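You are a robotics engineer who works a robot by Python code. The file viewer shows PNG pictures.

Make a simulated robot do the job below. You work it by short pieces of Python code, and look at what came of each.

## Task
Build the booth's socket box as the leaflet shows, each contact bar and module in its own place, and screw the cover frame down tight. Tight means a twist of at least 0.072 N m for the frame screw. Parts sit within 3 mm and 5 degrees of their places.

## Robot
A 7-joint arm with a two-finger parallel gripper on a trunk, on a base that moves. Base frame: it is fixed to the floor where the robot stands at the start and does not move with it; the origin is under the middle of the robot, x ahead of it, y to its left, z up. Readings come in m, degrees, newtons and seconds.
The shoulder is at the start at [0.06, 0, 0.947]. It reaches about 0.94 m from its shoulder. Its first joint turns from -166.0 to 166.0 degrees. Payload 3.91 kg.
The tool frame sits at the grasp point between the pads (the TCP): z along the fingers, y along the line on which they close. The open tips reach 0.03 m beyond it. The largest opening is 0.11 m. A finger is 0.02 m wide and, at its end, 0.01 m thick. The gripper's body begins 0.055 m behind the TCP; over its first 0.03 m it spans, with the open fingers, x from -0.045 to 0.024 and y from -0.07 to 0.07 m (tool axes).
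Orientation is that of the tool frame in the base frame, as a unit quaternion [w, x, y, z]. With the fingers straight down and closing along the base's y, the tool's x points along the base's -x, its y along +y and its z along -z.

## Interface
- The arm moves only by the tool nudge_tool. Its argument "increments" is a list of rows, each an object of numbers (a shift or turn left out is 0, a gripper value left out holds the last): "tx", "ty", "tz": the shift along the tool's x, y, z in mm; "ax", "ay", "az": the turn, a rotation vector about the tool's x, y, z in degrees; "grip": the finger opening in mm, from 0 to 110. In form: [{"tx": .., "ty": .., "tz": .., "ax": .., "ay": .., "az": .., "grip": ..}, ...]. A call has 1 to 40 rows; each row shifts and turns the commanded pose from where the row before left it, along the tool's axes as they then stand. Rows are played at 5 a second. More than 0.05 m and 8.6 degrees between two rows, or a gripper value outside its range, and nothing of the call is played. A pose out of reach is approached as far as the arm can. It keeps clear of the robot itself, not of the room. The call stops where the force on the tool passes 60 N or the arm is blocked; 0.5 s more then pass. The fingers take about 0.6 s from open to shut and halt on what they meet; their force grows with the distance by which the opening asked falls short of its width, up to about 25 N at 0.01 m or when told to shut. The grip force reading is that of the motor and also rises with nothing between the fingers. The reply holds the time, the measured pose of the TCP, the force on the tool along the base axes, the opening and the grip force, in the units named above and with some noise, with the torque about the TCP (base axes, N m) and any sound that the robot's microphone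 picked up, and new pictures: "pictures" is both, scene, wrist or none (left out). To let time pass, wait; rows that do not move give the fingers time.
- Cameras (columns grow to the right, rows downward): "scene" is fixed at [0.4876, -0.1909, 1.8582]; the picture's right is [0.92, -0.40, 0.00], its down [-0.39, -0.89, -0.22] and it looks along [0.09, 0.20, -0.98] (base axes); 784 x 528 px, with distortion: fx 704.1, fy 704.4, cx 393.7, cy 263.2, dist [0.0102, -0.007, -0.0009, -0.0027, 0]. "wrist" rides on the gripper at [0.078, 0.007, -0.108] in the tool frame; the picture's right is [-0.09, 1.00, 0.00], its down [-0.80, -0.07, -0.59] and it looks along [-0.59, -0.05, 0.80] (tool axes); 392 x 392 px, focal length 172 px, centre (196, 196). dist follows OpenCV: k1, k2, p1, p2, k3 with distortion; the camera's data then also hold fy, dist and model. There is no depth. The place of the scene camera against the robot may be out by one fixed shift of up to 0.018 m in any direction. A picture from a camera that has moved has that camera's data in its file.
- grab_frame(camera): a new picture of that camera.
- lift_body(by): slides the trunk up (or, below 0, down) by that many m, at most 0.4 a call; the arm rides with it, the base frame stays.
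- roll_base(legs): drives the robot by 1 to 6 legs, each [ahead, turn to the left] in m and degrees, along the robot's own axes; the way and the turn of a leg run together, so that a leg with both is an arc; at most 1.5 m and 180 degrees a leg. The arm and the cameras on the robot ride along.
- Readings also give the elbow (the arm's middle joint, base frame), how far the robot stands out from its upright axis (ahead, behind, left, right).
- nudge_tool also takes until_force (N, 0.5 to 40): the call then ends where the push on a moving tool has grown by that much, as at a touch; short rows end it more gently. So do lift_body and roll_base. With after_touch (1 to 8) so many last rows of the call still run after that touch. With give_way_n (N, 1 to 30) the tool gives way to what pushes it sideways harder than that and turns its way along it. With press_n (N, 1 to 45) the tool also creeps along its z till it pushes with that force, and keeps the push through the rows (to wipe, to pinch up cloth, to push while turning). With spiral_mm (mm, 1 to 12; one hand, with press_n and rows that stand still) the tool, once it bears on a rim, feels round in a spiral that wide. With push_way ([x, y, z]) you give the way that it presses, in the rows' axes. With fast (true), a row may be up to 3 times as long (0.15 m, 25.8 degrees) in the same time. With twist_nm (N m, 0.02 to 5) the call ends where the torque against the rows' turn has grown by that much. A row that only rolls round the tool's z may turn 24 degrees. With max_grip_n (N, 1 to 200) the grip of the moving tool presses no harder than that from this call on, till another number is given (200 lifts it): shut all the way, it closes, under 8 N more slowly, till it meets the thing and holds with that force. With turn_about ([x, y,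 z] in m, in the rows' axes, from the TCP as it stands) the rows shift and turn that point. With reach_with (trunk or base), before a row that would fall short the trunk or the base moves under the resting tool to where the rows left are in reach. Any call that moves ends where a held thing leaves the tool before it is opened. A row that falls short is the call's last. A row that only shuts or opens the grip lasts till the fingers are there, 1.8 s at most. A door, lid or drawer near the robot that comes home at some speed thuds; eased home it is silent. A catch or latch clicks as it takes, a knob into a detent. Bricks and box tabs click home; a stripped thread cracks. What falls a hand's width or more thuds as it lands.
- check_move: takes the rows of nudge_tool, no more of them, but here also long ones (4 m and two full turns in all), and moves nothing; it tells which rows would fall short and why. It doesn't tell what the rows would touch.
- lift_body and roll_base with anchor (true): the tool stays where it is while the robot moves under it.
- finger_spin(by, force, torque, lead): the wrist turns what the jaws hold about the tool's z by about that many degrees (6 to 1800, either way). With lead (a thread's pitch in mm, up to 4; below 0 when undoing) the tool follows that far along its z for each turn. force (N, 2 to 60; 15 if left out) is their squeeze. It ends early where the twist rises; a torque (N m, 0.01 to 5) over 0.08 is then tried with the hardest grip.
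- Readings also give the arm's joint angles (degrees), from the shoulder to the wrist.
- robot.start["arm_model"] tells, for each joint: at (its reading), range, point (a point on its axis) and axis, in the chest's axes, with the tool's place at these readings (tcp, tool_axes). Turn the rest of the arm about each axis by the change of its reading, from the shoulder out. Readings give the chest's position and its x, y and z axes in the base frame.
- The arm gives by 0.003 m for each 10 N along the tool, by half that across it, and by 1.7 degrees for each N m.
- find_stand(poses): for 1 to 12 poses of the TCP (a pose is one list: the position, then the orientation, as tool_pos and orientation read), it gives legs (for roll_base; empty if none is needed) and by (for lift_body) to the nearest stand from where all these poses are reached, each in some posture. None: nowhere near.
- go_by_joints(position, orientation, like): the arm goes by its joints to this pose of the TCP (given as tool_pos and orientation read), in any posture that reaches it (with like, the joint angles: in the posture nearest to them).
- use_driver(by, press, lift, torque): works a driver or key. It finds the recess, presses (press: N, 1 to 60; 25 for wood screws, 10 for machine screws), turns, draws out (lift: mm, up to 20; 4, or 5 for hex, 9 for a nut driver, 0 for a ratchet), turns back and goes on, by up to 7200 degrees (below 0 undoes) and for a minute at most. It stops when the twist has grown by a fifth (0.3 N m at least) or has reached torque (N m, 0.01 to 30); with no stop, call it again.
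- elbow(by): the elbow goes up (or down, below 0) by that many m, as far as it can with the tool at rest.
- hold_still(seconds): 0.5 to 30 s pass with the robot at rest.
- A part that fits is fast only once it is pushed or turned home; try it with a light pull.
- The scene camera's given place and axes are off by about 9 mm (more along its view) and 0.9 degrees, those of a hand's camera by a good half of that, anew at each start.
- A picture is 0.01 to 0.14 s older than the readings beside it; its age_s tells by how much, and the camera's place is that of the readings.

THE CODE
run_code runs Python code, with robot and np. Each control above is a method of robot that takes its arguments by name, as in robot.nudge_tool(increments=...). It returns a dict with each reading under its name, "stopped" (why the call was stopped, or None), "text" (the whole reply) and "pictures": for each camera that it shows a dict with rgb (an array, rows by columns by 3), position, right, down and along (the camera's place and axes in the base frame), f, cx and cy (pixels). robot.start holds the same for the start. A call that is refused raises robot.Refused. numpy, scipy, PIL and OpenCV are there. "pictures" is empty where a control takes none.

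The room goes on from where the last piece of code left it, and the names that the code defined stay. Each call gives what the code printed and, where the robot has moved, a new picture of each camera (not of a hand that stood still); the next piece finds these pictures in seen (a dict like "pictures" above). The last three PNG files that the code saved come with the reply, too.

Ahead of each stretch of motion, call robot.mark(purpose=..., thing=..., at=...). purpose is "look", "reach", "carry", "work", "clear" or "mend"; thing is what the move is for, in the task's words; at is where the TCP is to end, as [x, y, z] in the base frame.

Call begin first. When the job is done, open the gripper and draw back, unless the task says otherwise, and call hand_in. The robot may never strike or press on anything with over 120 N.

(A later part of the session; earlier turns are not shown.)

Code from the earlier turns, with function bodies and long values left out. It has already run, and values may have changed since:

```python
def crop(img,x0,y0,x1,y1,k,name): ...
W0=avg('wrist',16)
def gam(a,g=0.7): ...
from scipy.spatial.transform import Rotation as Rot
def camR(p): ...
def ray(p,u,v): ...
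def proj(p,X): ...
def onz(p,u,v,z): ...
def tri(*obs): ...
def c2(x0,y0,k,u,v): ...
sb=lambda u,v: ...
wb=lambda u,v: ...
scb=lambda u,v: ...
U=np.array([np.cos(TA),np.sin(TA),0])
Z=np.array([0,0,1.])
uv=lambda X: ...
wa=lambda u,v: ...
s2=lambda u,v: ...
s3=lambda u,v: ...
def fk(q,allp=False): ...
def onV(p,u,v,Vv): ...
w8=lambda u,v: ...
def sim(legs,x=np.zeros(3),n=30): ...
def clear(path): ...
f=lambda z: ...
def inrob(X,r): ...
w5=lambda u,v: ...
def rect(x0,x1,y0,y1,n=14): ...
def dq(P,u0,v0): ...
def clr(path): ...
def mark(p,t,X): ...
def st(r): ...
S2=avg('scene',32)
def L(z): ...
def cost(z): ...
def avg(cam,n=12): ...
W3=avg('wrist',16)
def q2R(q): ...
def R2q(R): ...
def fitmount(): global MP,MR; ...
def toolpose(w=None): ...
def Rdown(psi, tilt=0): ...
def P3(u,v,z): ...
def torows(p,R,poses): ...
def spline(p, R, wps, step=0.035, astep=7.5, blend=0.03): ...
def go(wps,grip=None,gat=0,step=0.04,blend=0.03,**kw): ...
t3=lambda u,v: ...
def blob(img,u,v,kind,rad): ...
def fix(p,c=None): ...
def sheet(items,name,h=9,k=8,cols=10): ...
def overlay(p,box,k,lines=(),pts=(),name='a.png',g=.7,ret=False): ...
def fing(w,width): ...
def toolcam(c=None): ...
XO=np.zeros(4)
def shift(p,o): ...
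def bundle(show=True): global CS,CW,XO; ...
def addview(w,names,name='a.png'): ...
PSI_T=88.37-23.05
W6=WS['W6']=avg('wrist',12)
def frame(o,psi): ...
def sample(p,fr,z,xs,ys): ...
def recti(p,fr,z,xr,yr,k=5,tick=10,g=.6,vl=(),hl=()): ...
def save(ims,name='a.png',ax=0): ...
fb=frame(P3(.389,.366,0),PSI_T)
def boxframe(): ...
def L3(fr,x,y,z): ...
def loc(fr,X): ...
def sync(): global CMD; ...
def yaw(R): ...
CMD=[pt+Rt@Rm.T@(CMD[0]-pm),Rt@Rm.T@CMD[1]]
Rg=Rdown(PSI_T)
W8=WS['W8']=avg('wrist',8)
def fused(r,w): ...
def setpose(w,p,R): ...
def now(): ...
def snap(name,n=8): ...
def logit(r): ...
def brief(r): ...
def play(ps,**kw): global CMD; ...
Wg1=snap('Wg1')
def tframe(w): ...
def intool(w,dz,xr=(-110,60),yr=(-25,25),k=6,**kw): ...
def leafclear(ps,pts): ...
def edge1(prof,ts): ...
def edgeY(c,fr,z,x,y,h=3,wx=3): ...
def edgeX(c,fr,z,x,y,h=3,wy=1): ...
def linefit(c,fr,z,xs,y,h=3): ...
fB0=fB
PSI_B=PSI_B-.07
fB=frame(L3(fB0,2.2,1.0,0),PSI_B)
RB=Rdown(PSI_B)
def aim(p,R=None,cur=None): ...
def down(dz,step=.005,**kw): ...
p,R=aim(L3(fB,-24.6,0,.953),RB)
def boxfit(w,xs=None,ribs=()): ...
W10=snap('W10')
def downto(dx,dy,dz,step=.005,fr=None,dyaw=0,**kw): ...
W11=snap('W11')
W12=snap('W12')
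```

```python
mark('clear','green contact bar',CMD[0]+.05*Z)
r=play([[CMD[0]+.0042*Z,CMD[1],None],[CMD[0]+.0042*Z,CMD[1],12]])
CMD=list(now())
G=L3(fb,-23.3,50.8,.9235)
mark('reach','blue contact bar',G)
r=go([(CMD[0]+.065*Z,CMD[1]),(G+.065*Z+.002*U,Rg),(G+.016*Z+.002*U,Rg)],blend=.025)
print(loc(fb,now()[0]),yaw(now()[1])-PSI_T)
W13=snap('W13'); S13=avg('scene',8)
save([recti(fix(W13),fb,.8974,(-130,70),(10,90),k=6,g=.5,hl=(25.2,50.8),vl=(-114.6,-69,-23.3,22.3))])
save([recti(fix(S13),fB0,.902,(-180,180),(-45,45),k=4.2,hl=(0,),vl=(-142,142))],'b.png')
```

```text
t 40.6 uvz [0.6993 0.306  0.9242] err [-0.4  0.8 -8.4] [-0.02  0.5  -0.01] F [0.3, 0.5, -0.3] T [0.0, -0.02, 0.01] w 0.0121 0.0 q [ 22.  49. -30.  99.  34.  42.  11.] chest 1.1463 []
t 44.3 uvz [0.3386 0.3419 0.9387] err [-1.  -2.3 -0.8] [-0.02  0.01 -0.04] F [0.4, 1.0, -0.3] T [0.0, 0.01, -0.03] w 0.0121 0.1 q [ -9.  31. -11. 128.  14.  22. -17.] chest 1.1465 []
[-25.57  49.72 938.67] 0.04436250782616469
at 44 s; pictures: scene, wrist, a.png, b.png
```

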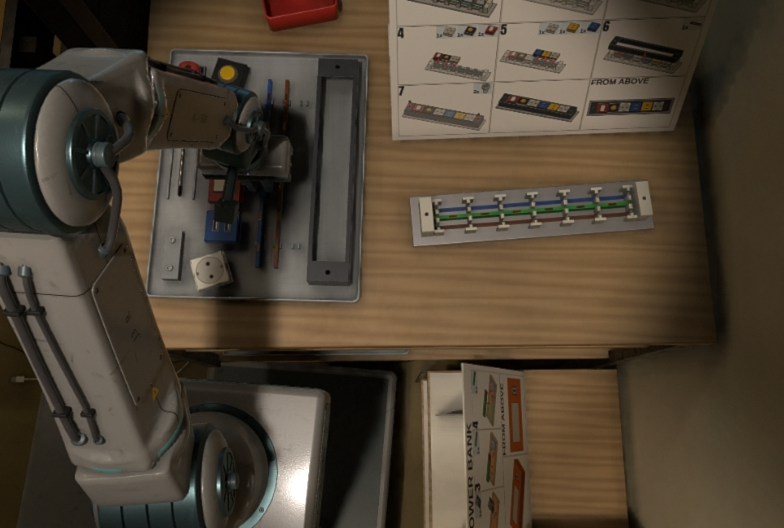

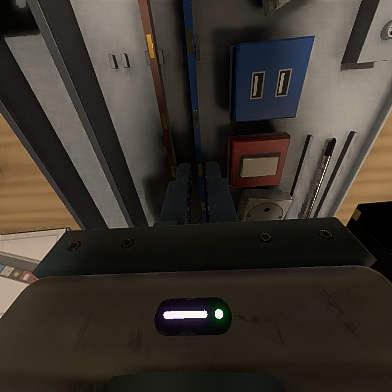

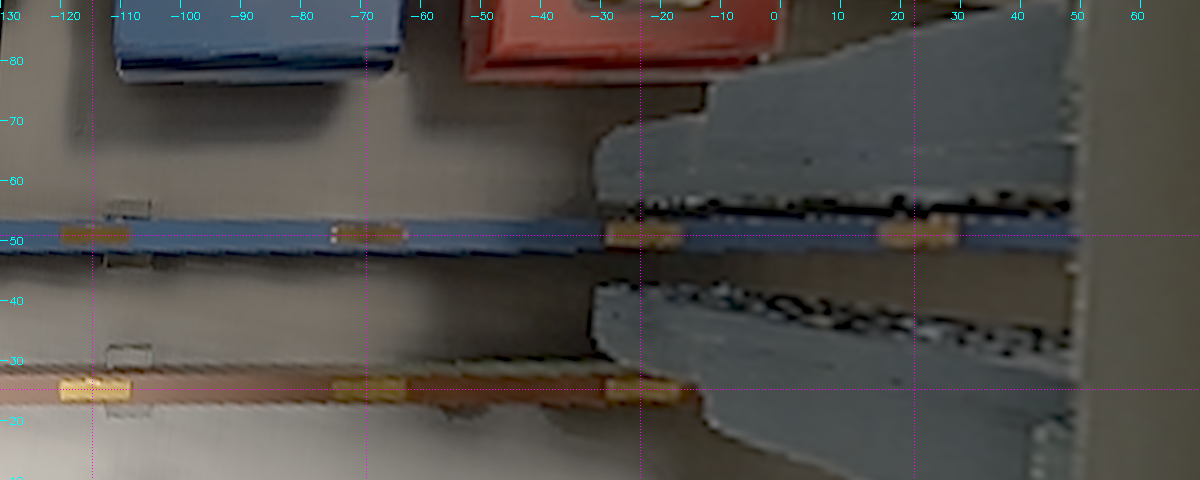

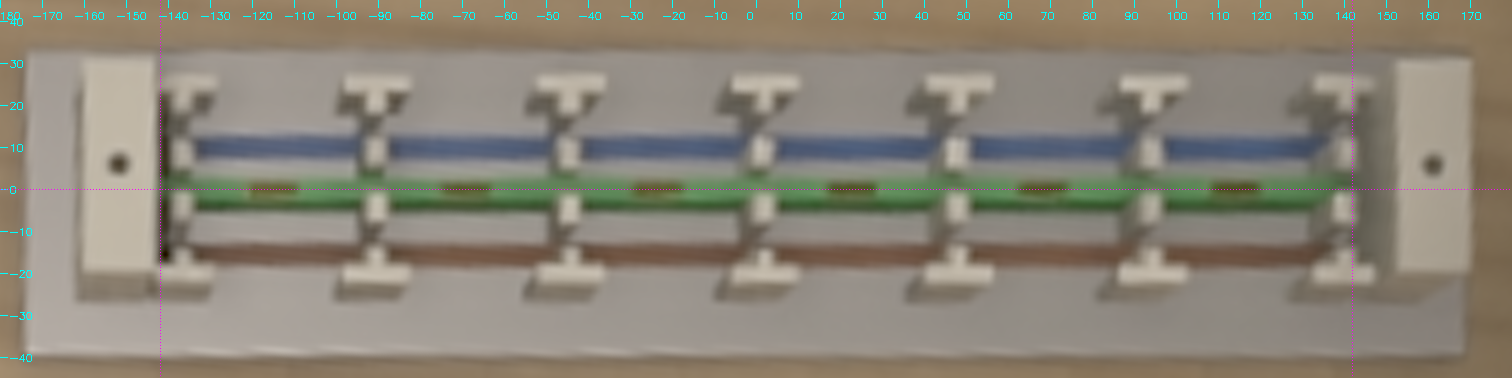

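```python
p,R=aim(L3(fb,-23.3,51.1,.9236),Rg)
r=play([[p+.011*Z,R,None],[p+.005*Z,R,None],[p+.001*Z,R,None],[p,R,None],[p,R,None],[p,R,0],[p,R,None]]); print(loc(fb,now()[0]))
zg=now()[0][2]
mark('carry','blue contact bar',L3(fB,-23.5,13,.932))
H=L3(fB,-23.5,13,.966)
wps=[(CMD[0]+.06*Z,Rg),(P3(.43,.272,.99),Rdown(45-23)),(P3(.6,.295,.985),RB),(H+.012*Z,RB),(H,RB)]
ps=spline(*CMD,wps,step=.04,blend=.02); print(len(ps),leafclear(ps,[[-.168,0,.037],[.12,0,.037]]))
r=play(ps); W14=snap('W14'); boxfit(W14,ribs=(-91.3,-45.65))
save([intool(W14,.8974-zg,hl=(0,),vl=(-91.2,-45.6,0,45.6),g=.5)])
S14=avg('scene',8); zb=now()[0][2]+.8974-zg
save([recti(fix(S14),fB0,zb,(-180,180),(-25,35),k=4.2,hl=(13,),vl=(-114,-68.4,68.4,114))],'b.png')
```

```text
t 46.2 uvz [0.3378 0.3473 0.9245] err [-0.5  0.8  0. ] [-0.04 -0.04 -0.08] F [0.0, 0.2, 0.3] T [0.11, -0.04, 0.04] w 0.0037 25.1 q [ -8.  33. -10. 127.  15.  21. -17.] chest 1.1465 ['mean force: [-0.17, 0.07, 0.1]']
[-20.18  50.67 924.47]
18 0.033089326565399466
t 50.3 uvz [0.7012 0.3192 0.9671] err [-0.4  0.2  1.1] [ 0.1  -0.1  -0.15] F [0.4, -0.1, -0.3] T [-0.01, 0.0, 0.02] w 0.0037 25.0 q [ 20.  46. -32.  97.  32.  47.  14.] chest 1.1464 []
box dy 0.12 dyaw 0.09 width 72.76 0.07233401801027384 0.024428443564076474 dx [-0.3  -0.61] tool [-23.89  13.2  967.05] 0.15
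at 50 s; pictures: scene, wrist, a.png, b.png
```

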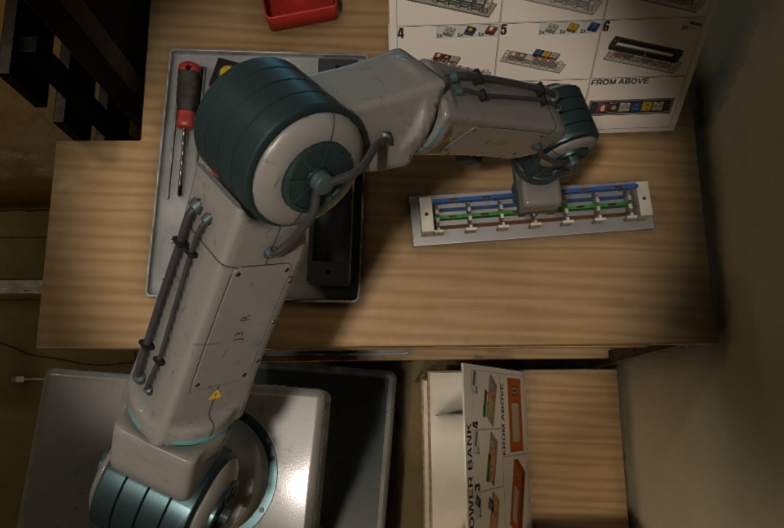

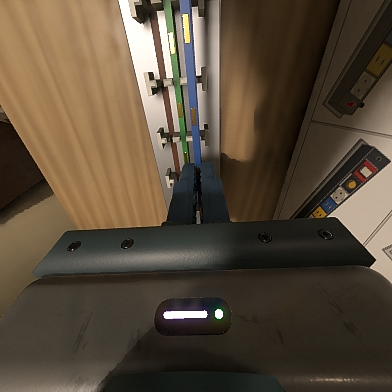

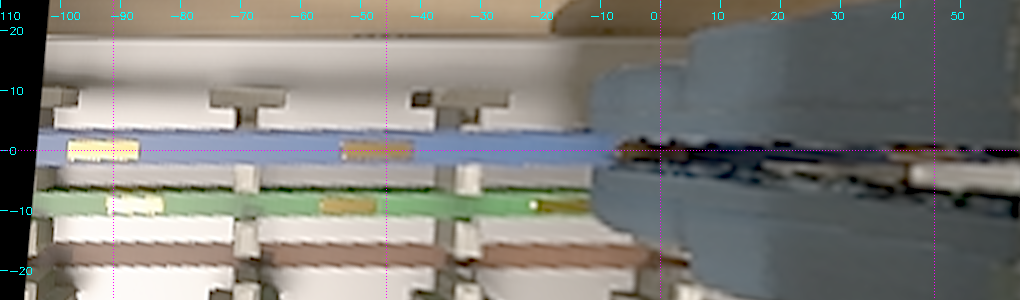

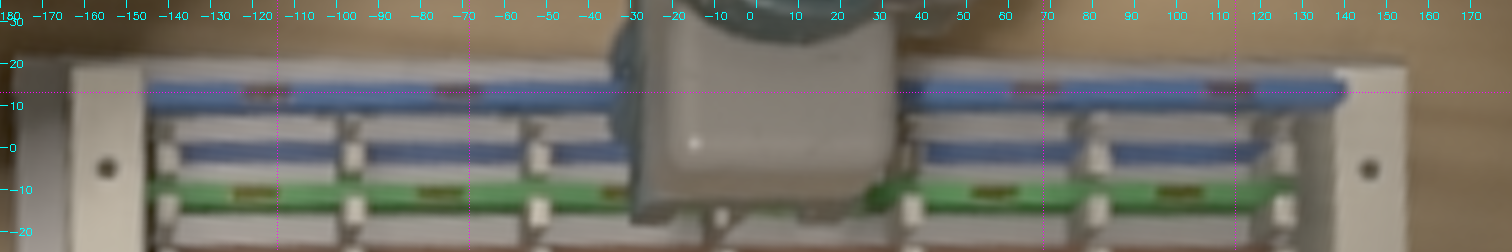

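```python
mark('carry','blue contact bar',L3(fB,-21.5,13,.932))
r=downto(1.8,-.1,.039,until_force=5); print(loc(fB,now()[0]))
W15=snap('W15'); boxfit(W15,ribs=(-91.3,-45.65))
save([recti(fix(W15),fB,z,(-150,80),(-42,42),k=6,hl=(0,13,-13),vl=np.arange(-6,3)*22.82) for z in (now()[0][2]+.8974-zg,)],'b.png')
```

```text
t 52.9 uvz [0.7033 0.3193 0.9307] err [0. 0. 0.] [0. 0. 0.] F [-0.2, 0.5, 1.3] T [-0.01, 0.01, -0.02] w 0.0037 24.9 q [ 22.  49. -30.  97.  34.  43.  13.] chest 1.1464 ["stopped in row 9: the force on the tool changed by as much as was asked; the commanded pose now lies on the row's line, as far along as the tool got"]
[-21.72  13.22 930.69]
box dy 0.21 dyaw 0.09 width 72.53 0.12029231577707122 0.025255858267399844 dx [-0.49 -0.81] tool [-21.72  13.22 930.69] 0.16
at 53 s; pictures: scene, wrist, b.png
```

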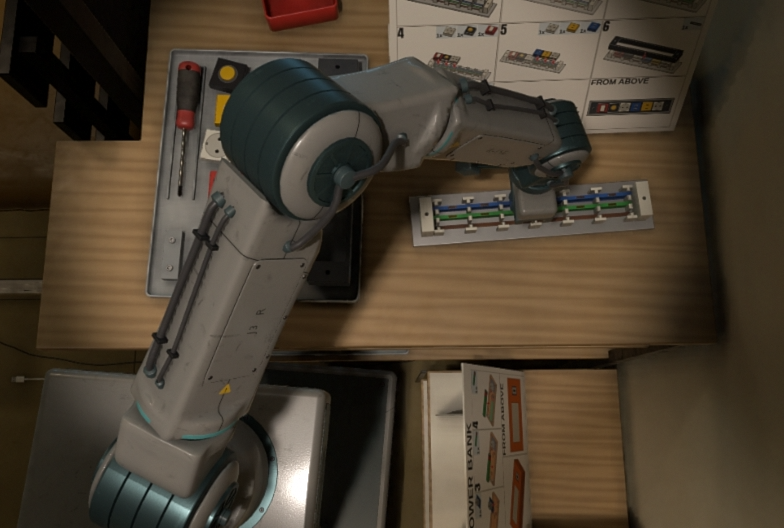

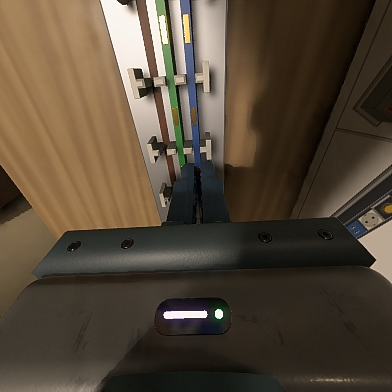

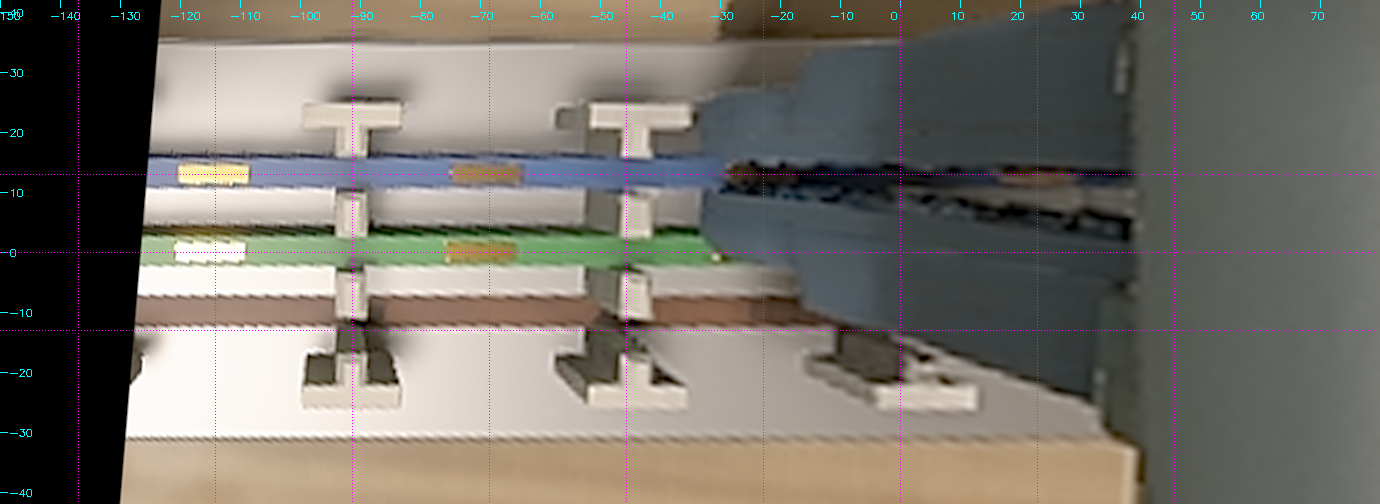

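```python
mark('clear','blue contact bar',CMD[0]+.05*Z)
r=play([[CMD[0]+.002*Z,CMD[1],None],[CMD[0]+.002*Z,CMD[1],12]]); CMD=list(now())
W16=snap('W16')
G=L3(fb,-23.3,25.2,.924)
mark('reach','brown contact bar',G)
r=go([(CMD[0]+.06*Z,CMD[1]),(G+.065*Z+.001*U,Rg),(G+.016*Z+.001*U,Rg)],blend=.025)
print(loc(fb,now()[0]),yaw(now()[1])-PSI_T)
W17=snap('W17'); S17=avg('scene',8)
save([recti(fix(W17),fb,.8974,(-130,70),(-10,60),k=6,g=.5,hl=(25.2,50.8),vl=(-114.6,-69,-23.3,22.3)),recti(fix(W16),fB,.902,(-150,50),(-42,42),k=6,hl=(0,13,-13),vl=np.arange(-6,3)*22.82)])
save([recti(fix(S17),fB0,.902,(-180,180),(-45,45),k=4.2,hl=(0,13,-13),vl=(-114.3,114.3))],'b.png')
```

```text
t 53.6 uvz [0.7031 0.3194 0.9329] err [-0.3  0.1  0.2] [0.02 0.06 0.03] F [0.1, -0.1, 0.0] T [0.01, 0.0, -0.01] w 0.012 0.2 q [ 22.  49. -30.  97.  34.  43.  13.] chest 1.1464 []
t 57.3 uvz [0.364  0.344  0.9372] err [-0.1  0.6 -2.8] [ 0.31 -0.16 -0.05] F [-0.5, -0.3, -0.2] T [-0.01, -0.01, -0.01] w 0.012 0.0 q [ -4.  32.  -9. 127.  12.  22. -18.] chest 1.1464 []
[-22.72  24.36 937.18] 0.05236694330957903
at 57 s; pictures: scene, wrist, a.png, b.png
```

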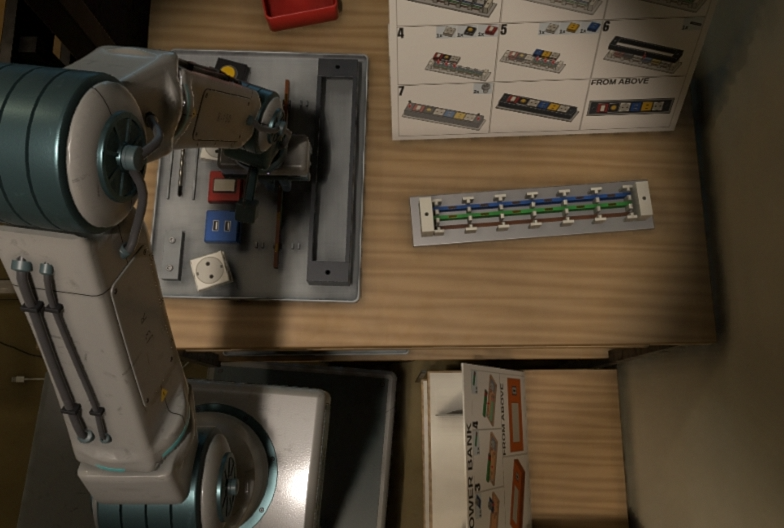

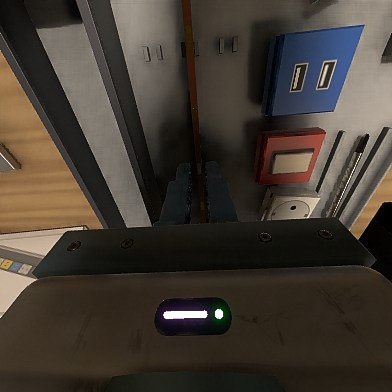

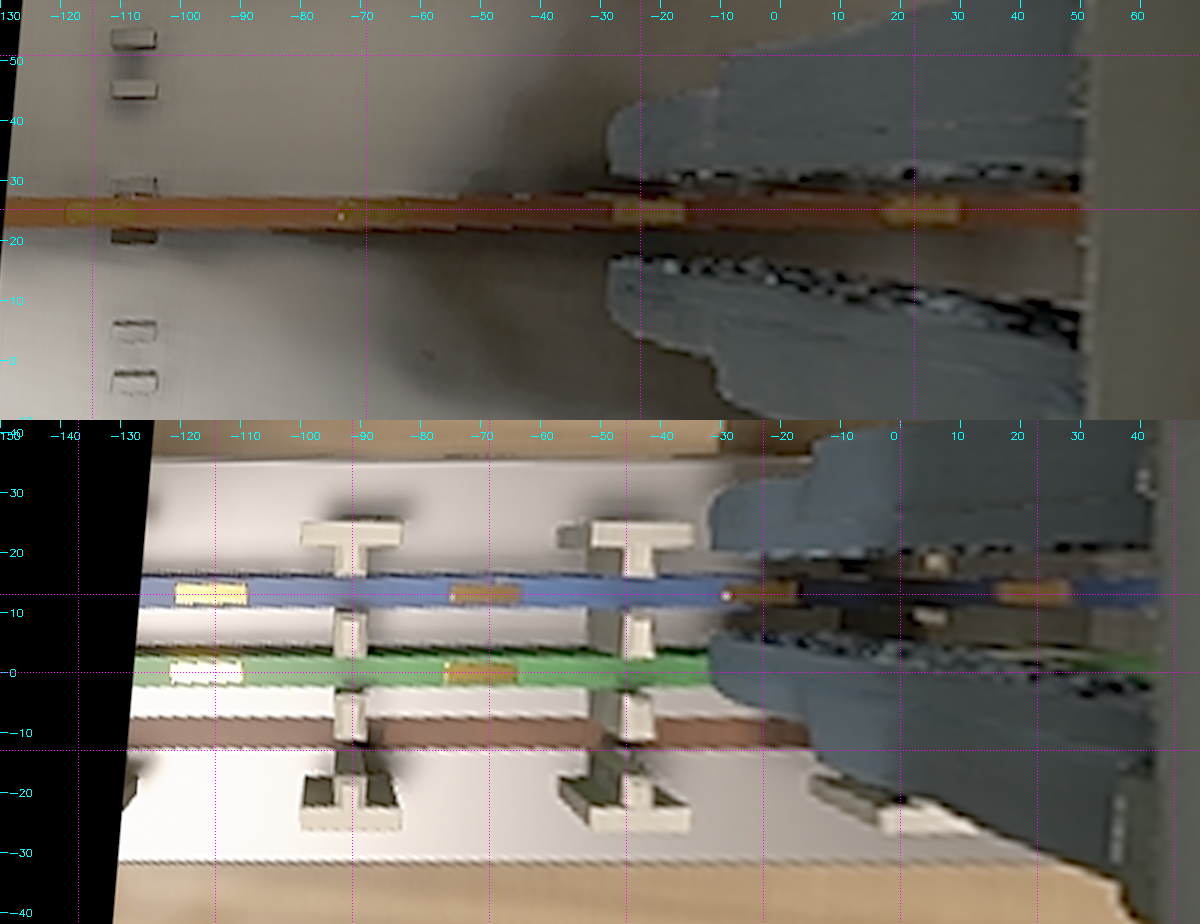

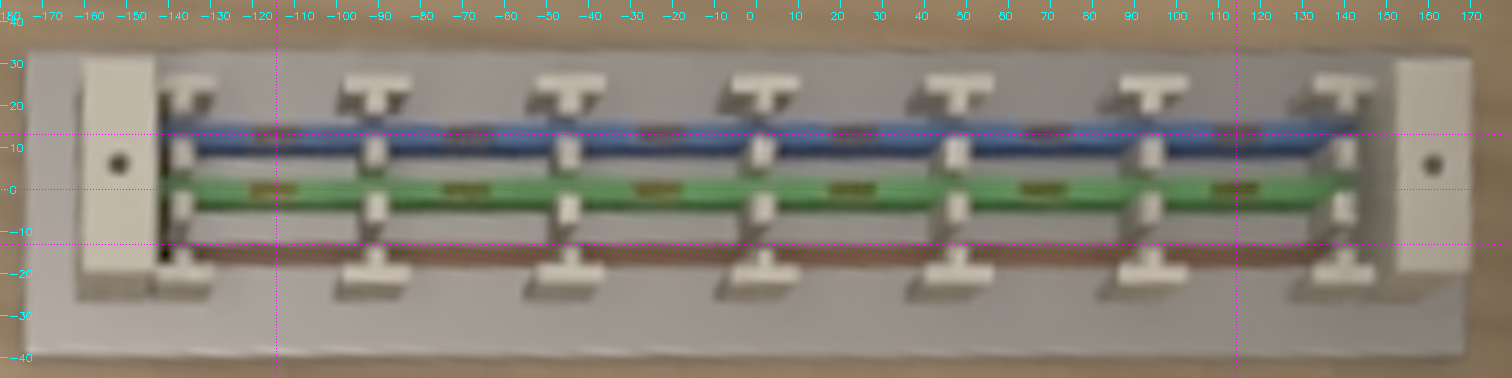

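```python
p,R=aim(L3(fb,-22.5,24.7,.9232),Rg)
r=play([[p+.009*Z,R,None],[p+.003*Z,R,None],[p,R,None],[p,R,None],[p,R,0],[p,R,None]]); print(loc(fb,now()[0]))
zg=now()[0][2]
assert zg<.9253 and r['gripper_width']>.002
mark('carry','brown contact bar',L3(fB,-23,-13,.932))
H=L3(fB,-22.8,-13.2,.966)
wps=[(CMD[0]+.06*Z,Rg),(P3(.44,.272,.99),Rdown(45-23)),(P3(.6,.28,.985),RB),(H+.012*Z,RB),(H,RB)]
ps=spline(*CMD,wps,step=.04,blend=.02); print(len(ps),leafclear(ps,[[-.168,0,.037],[.12,0,.037]]))
r=play(ps); W18=snap('W18'); boxfit(W18,ribs=(-91.3,-45.65))
save([intool(W18,.8974-zg,hl=(0,),vl=(-91.2,-45.6,0,45.6),g=.5)])
S18=avg('scene',8); zb=now()[0][2]+.8974-zg
save([recti(fix(S18),fB0,zb,(-180,180),(-45,25),k=4.2,hl=(-13,),vl=(-114,-68.4,68.4,114))],'b.png')
```

```text
t 58.9 uvz [0.3641 0.344  0.9248] err [ 0.2  0.3 -1.3] [ 0.09 -0.17 -0.18] F [-0.5, -0.7, -0.1] T [0.0, 0.01, -0.01] w 0.0039 25.1 q [ -3.  33.  -8. 127.  13.  21. -19.] chest 1.1464 ['mean force: [-0.38, 0.28, -0.21]']
[-22.7   24.31 924.77]
18 0.02874401098575996
t 63.0 uvz [0.7046 0.2929 0.9659] err [ 0.3 -0.  -0.1] [-0.19 -0.46 -0.03] F [-0.1, 0.1, -0.5] T [-0.03, 0.02, 0.0] w 0.0039 25.3 q [ 22.  44. -32. 101.  32.  44.  11.] chest 1.1466 []
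box dy 1.10 dyaw -0.02 width 73.07 0.1537143045579512 0.03005290782117953 dx [-0.42 -0.77] tool [-22.54 -13.25 965.93] 0.03
at 63 s; pictures: scene, wrist, a.png, b.png
```

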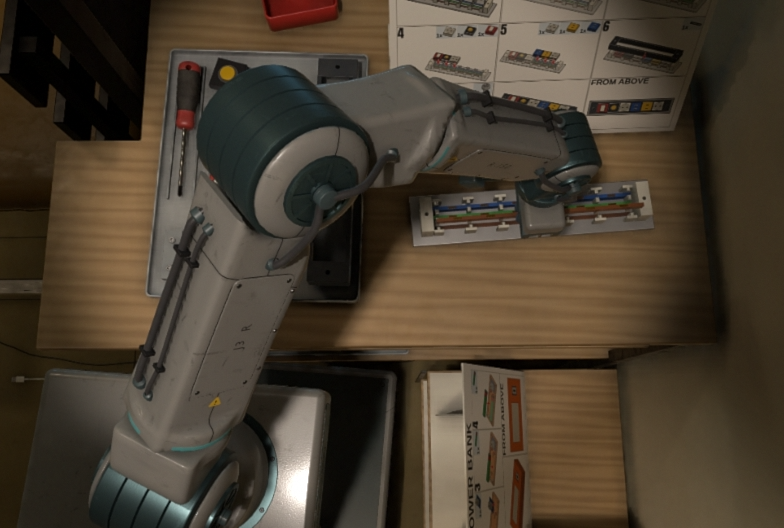

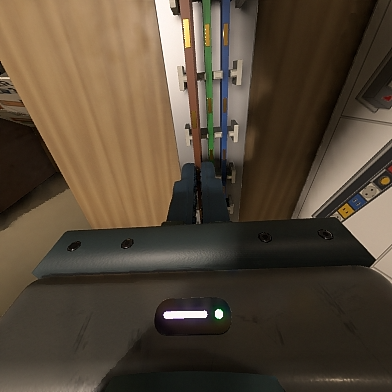

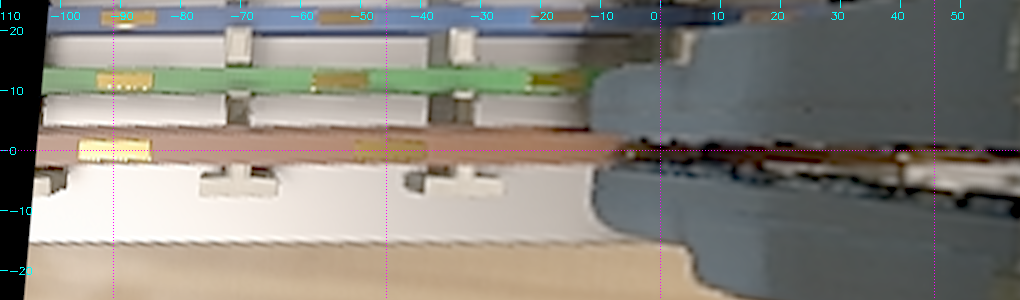

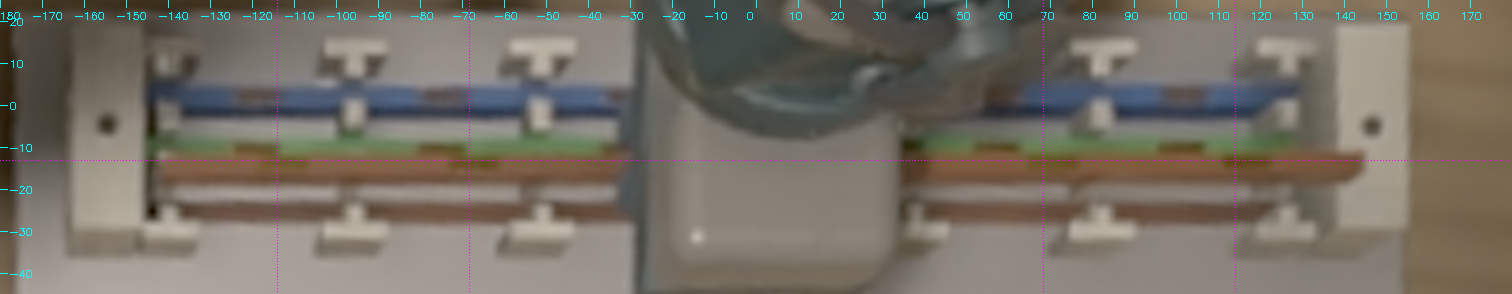

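```python
r=downto(-1.6,.8,.038,until_force=5); print(loc(fB,now()[0]))
W19=snap('W19'); boxfit(W19,ribs=(-91.3,-45.65))
save([recti(fix(W19),fB,z,(-150,80),(-42,42),k=6,hl=(0,13,-13),vl=np.arange(-6,3)*22.82) for z in (now()[0][2]+.8974-zg,)],'b.png')
fT=frame(P3(.28,.36,0),-23.05)
save([recti(fix(w),fT,.9106,(-85,60),(-185,185),k=3.4) for w in (S2,W3,W6)],'a.png',1)
```

```text
t 65.5 uvz [0.7035 0.2942 0.9311] err [0. 0. 0.] [0. 0. 0.] F [0.0, 0.1, 1.0] T [-0.01, 0.03, -0.01] w 0.0039 24.7 q [ 23.  47. -30. 101.  34.  40.  10.] chest 1.1465 ["stopped in row 9: the force on the tool changed by as much as was asked; the commanded pose now lies on the row's line, as far along as the tool got"]
[-23.54 -11.86 931.08]
box dy 1.33 dyaw -0.04 width 73.76 0.07832009702292453 0.024261910514603358 dx [0.12 0.  ] tool [-23.54 -11.86 931.08] -0.01
at 66 s; pictures: scene, wrist, b.png, a.png
```

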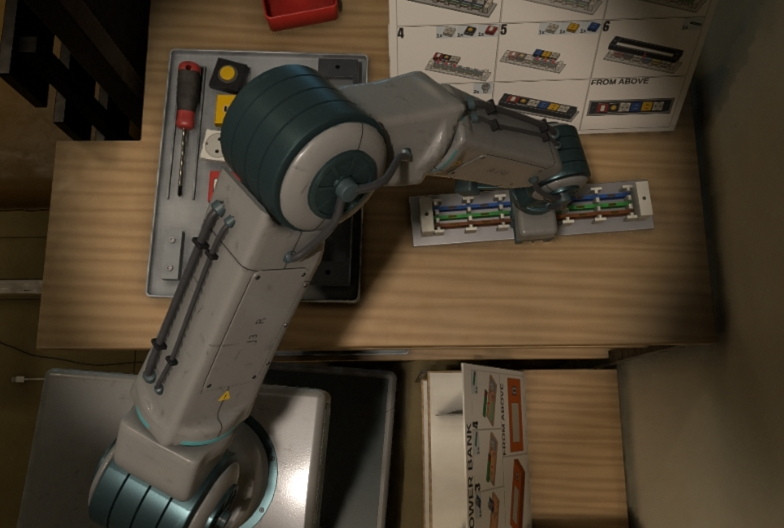

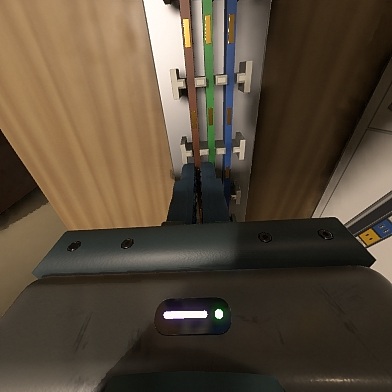

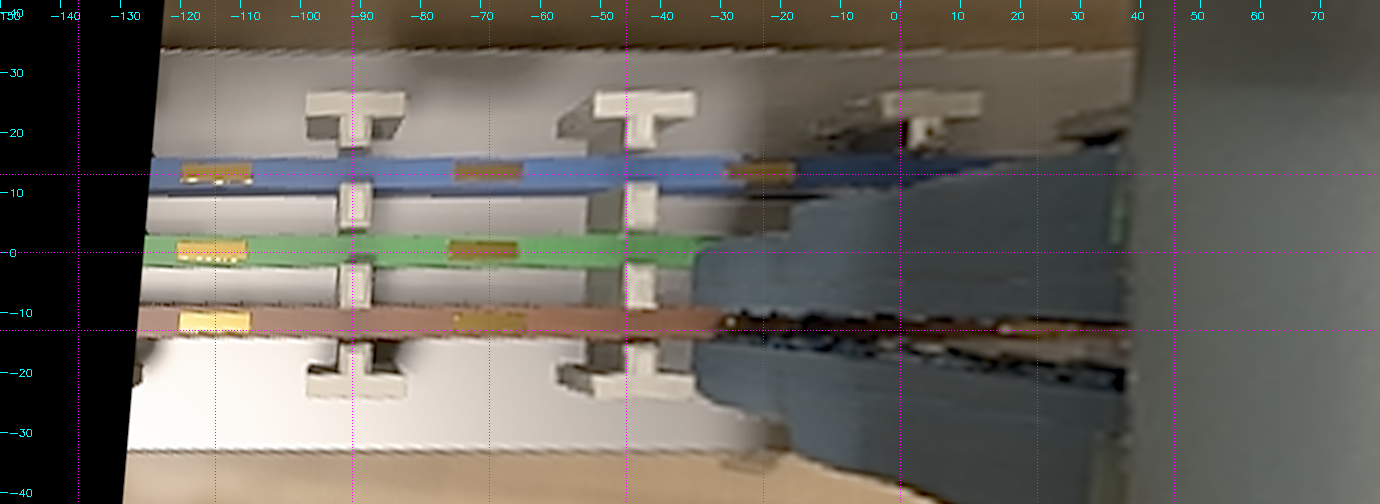

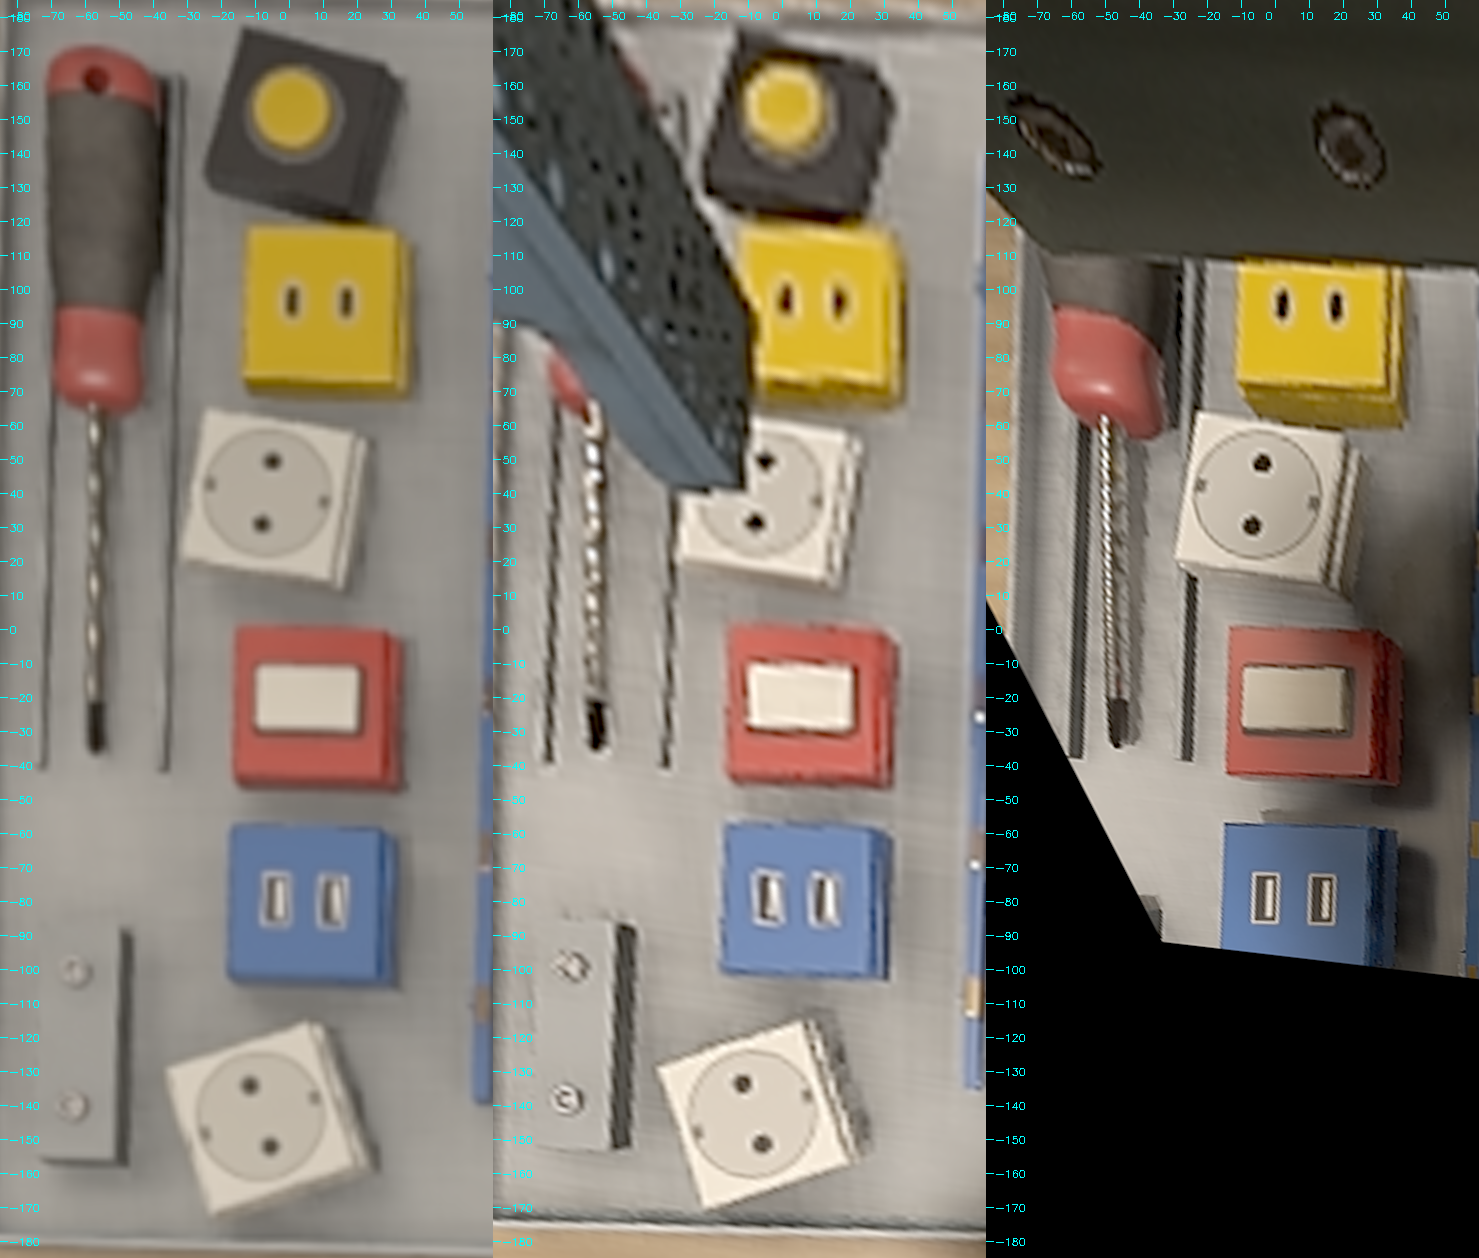

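```python
MOD={'red':(6.0,-21.4,-.7),'black':(.7,150.6,-15.5),'whiteA':(-6.5,40.2,-9.2),'blue':(4.0,-79.6,-1.2),'yellow':(8.9,96.2,-1.),'whiteB':(-8.5,-143.1,18.3)}
MF={n:frame(L3(fT,x,y,0),a+90-23.05) for n,(x,y,a) in MOD.items()}
save([np.concatenate([recti(fix(w),MF[n],.9106,(-36,36),(-40,30),k=5,hl=(-21,21),vl=(-22,22),g=.5) for w in ws],1) for n,ws in (('blue',(W8,W17,W13,shift(W0,XO))),('red',(W8,W17,W13,W6)),('whiteA',(W6,Wg1,S2,shift(W0,XO))))])
crop(gam(Wg1['rgb'],.5),240,20,370,225,6,'b.png')
save([np.concatenate([recti(fix(S2),MF[n],.9106,(-36,36),(-40,40),k=5,hl=(-21,21),vl=(-22,22),g=.5) for n in ns],1) for ns in (list(MOD)[:3],list(MOD)[3:])],'c.png')
```

```text
at 66 s; pictures: a.png, b.png, c.png
```

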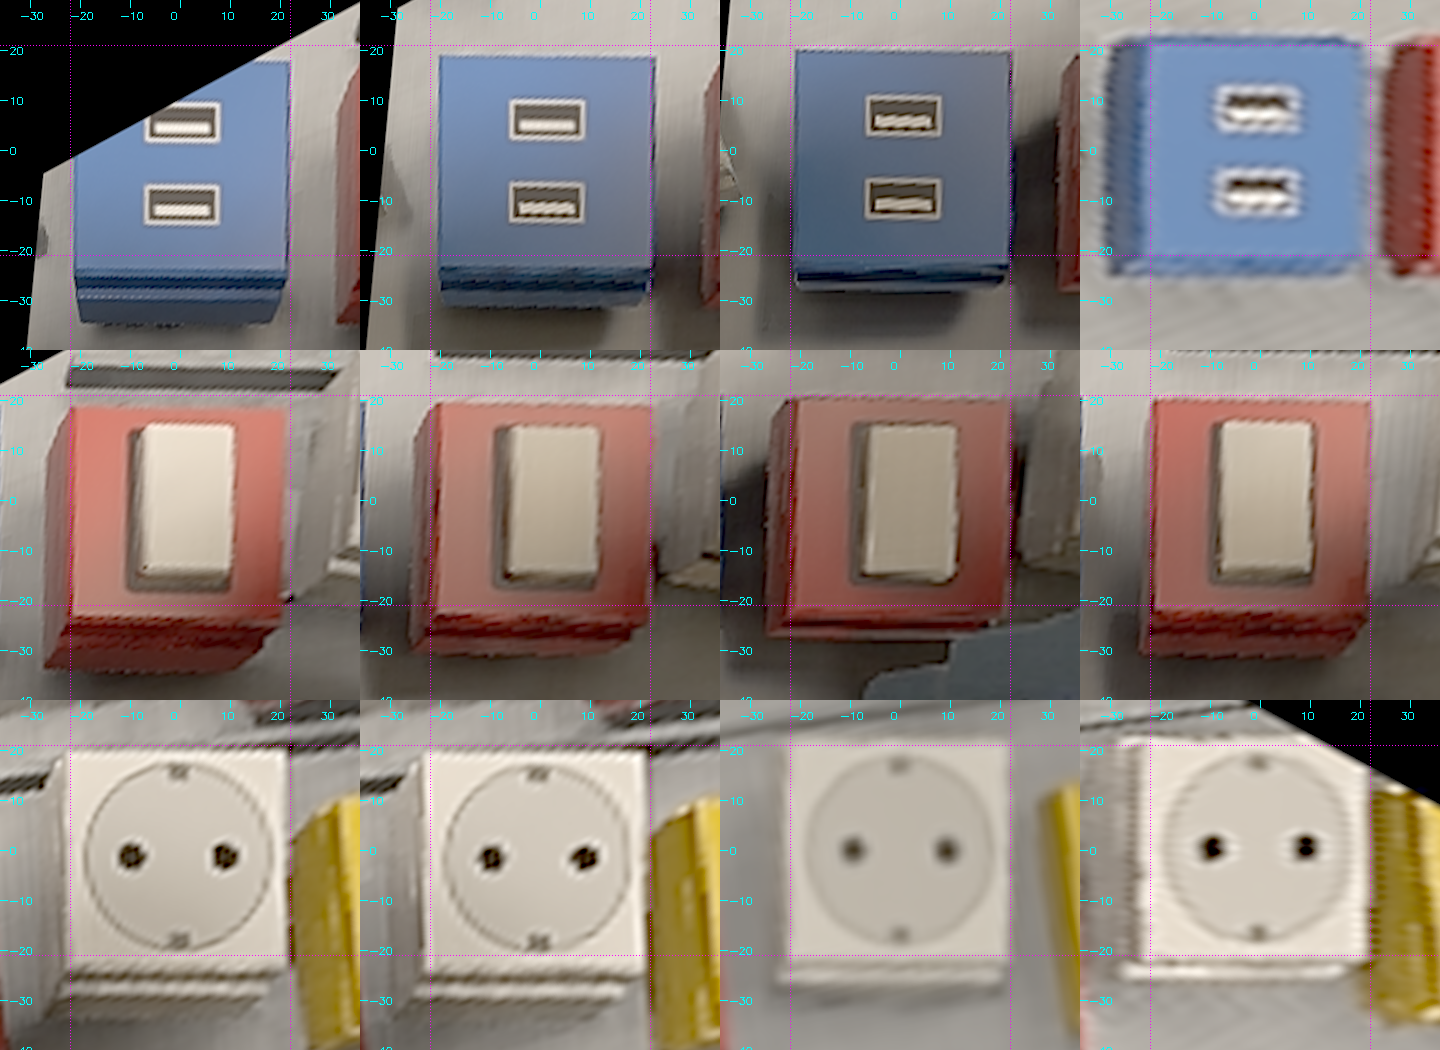

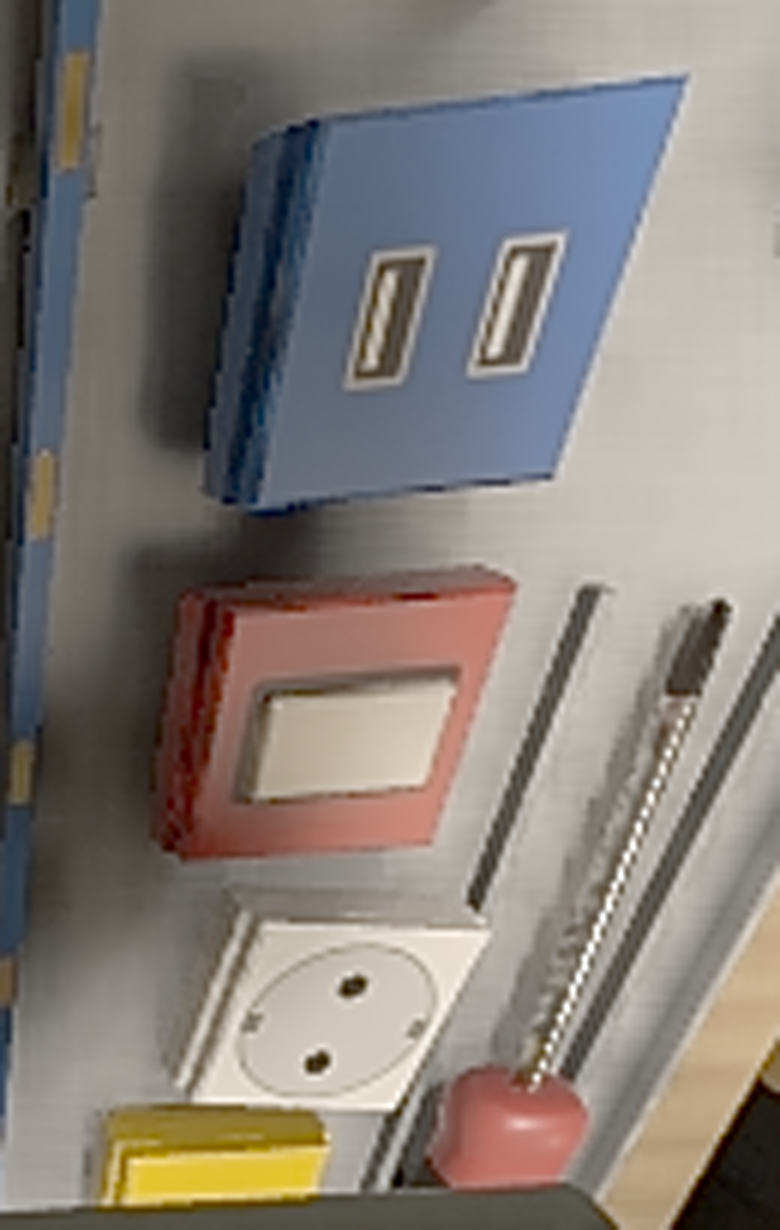

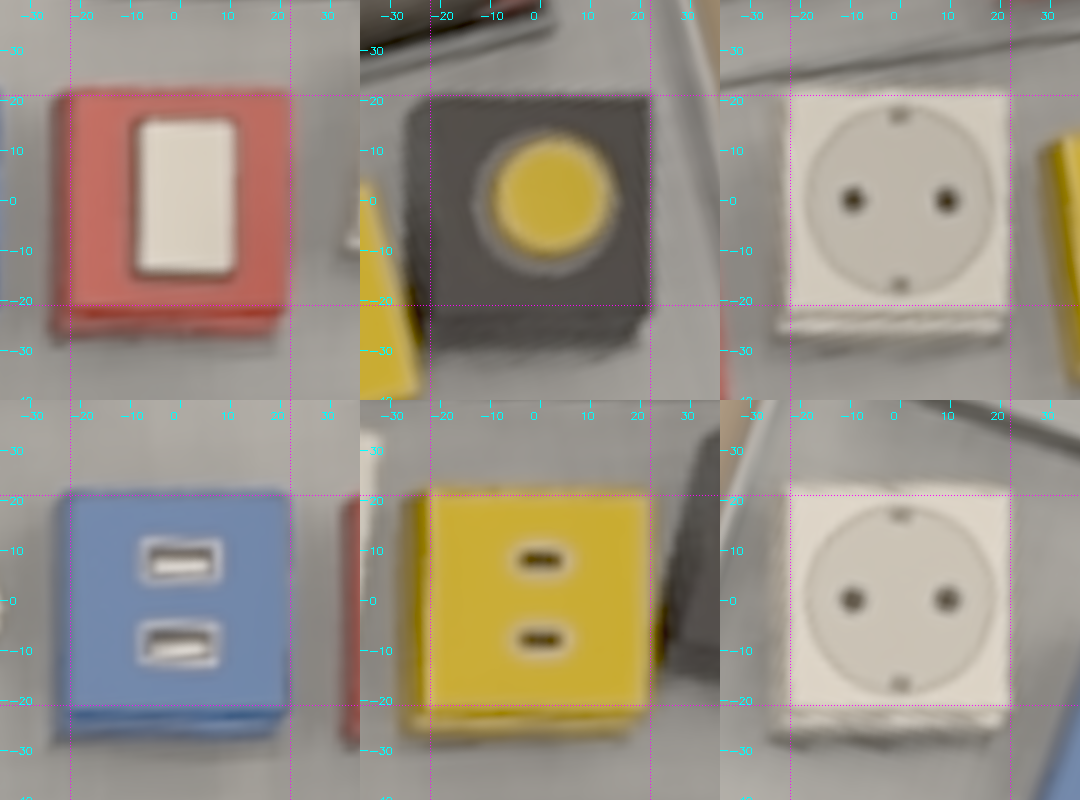

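```python
mark('clear','brown contact bar',CMD[0]+.05*Z)
r=play([[CMD[0]+.002*Z,CMD[1],None],[CMD[0]+.002*Z,CMD[1],12]]); CMD=list(now())
ZM=.9075
def fyaw(f): return np.degrees(np.arctan2(f[1][1],f[1][0]))
NAME={'red':'red switch module','black':'black button module','whiteA':'white socket module','blue':'blue USB module','yellow':'yellow module','whiteB':'white socket module'}
def sqfit(c,f,z,half=21.8,h=2.6):
    ts=np.arange(-15,16,5.)
    yp=np.array([edgeY(c,f,z,t,half,h,2) for t in ts]); ym=np.array([edgeY(c,f,z,t,-half,h,2) for t in ts])
    xp=np.array([edgeX(c,f,z,half,t,h,2) for t in ts]); xm=np.array([edgeX(c,f,z,-half,t,h,2) for t in ts])
    print('edges x',np.round([np.median(xm),np.median(xp)],2),'y',np.round([np.median(ym),np.median(yp)],2),'ang',np.round(np.degrees([-np.polyfit(ts,xm,1)[0],-np.polyfit(ts,xp,1)[0],np.polyfit(ts,ym,1)[0],np.polyfit(ts,yp,1)[0]]),1))
def reachmod(n,grip=58,up=.05):
    f=MF[n]; R=Rdown(fyaw(f)); mark('reach',NAME[n],L3(f,0,0,.9275))
    r=go([(CMD[0]+up*Z,CMD[1]),(L3(f,0,0,.99),R),(L3(f,0,0,.955),R)],blend=.025,grip=grip,gat=4)
    w=snap('W'+n); print(loc(f,now()[0]),round(yaw(now()[1])-fyaw(f),2)); sqfit(fix(w),f,ZM)
    save([recti(fix(w),f,ZM,(-45,45),(-50,50),k=9,hl=(-21.8,0,21.8),vl=(-21.8,0,21.8),g=.5)])
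reachmod('red',up=.06)
S20=avg('scene',8)
save([recti(fix(S20),fB0,.902,(-180,180),(-45,45),k=4.2,hl=(0,13,-13),vl=(-114.3,114.3))],'b.png')
```

```text
t 66.2 uvz [0.7032 0.2938 0.933 ] err [-0.3 -0.4 -0.1] [0.05 0.04 0.02] F [0.2, -0.2, -0.6] T [0.01, 0.02, -0.01] w 0.0118 0.0 q [ 23.  47. -30. 101.  34.  40.  10.] chest 1.1466 []
t 69.8 uvz [0.2864 0.3385 0.9579] err [ 0.4 -0.1  2.9] [ 0.05 -0.06 -0.05] F [0.5, -0.4, -0.6] T [0.03, 0.01, -0.01] w 0.0582 0.1 q [-17.  28. -11. 128.  12.  25.  -8.] chest 1.1466 []
[ -0.07  -0.43 957.86] 0.05
edges x [-20.59  23.66] y [-22.9   21.74] ang [ 0.8 -1.2 -1.5  1.1]
at 70 s; pictures: scene, wrist, a.png, b.png
```

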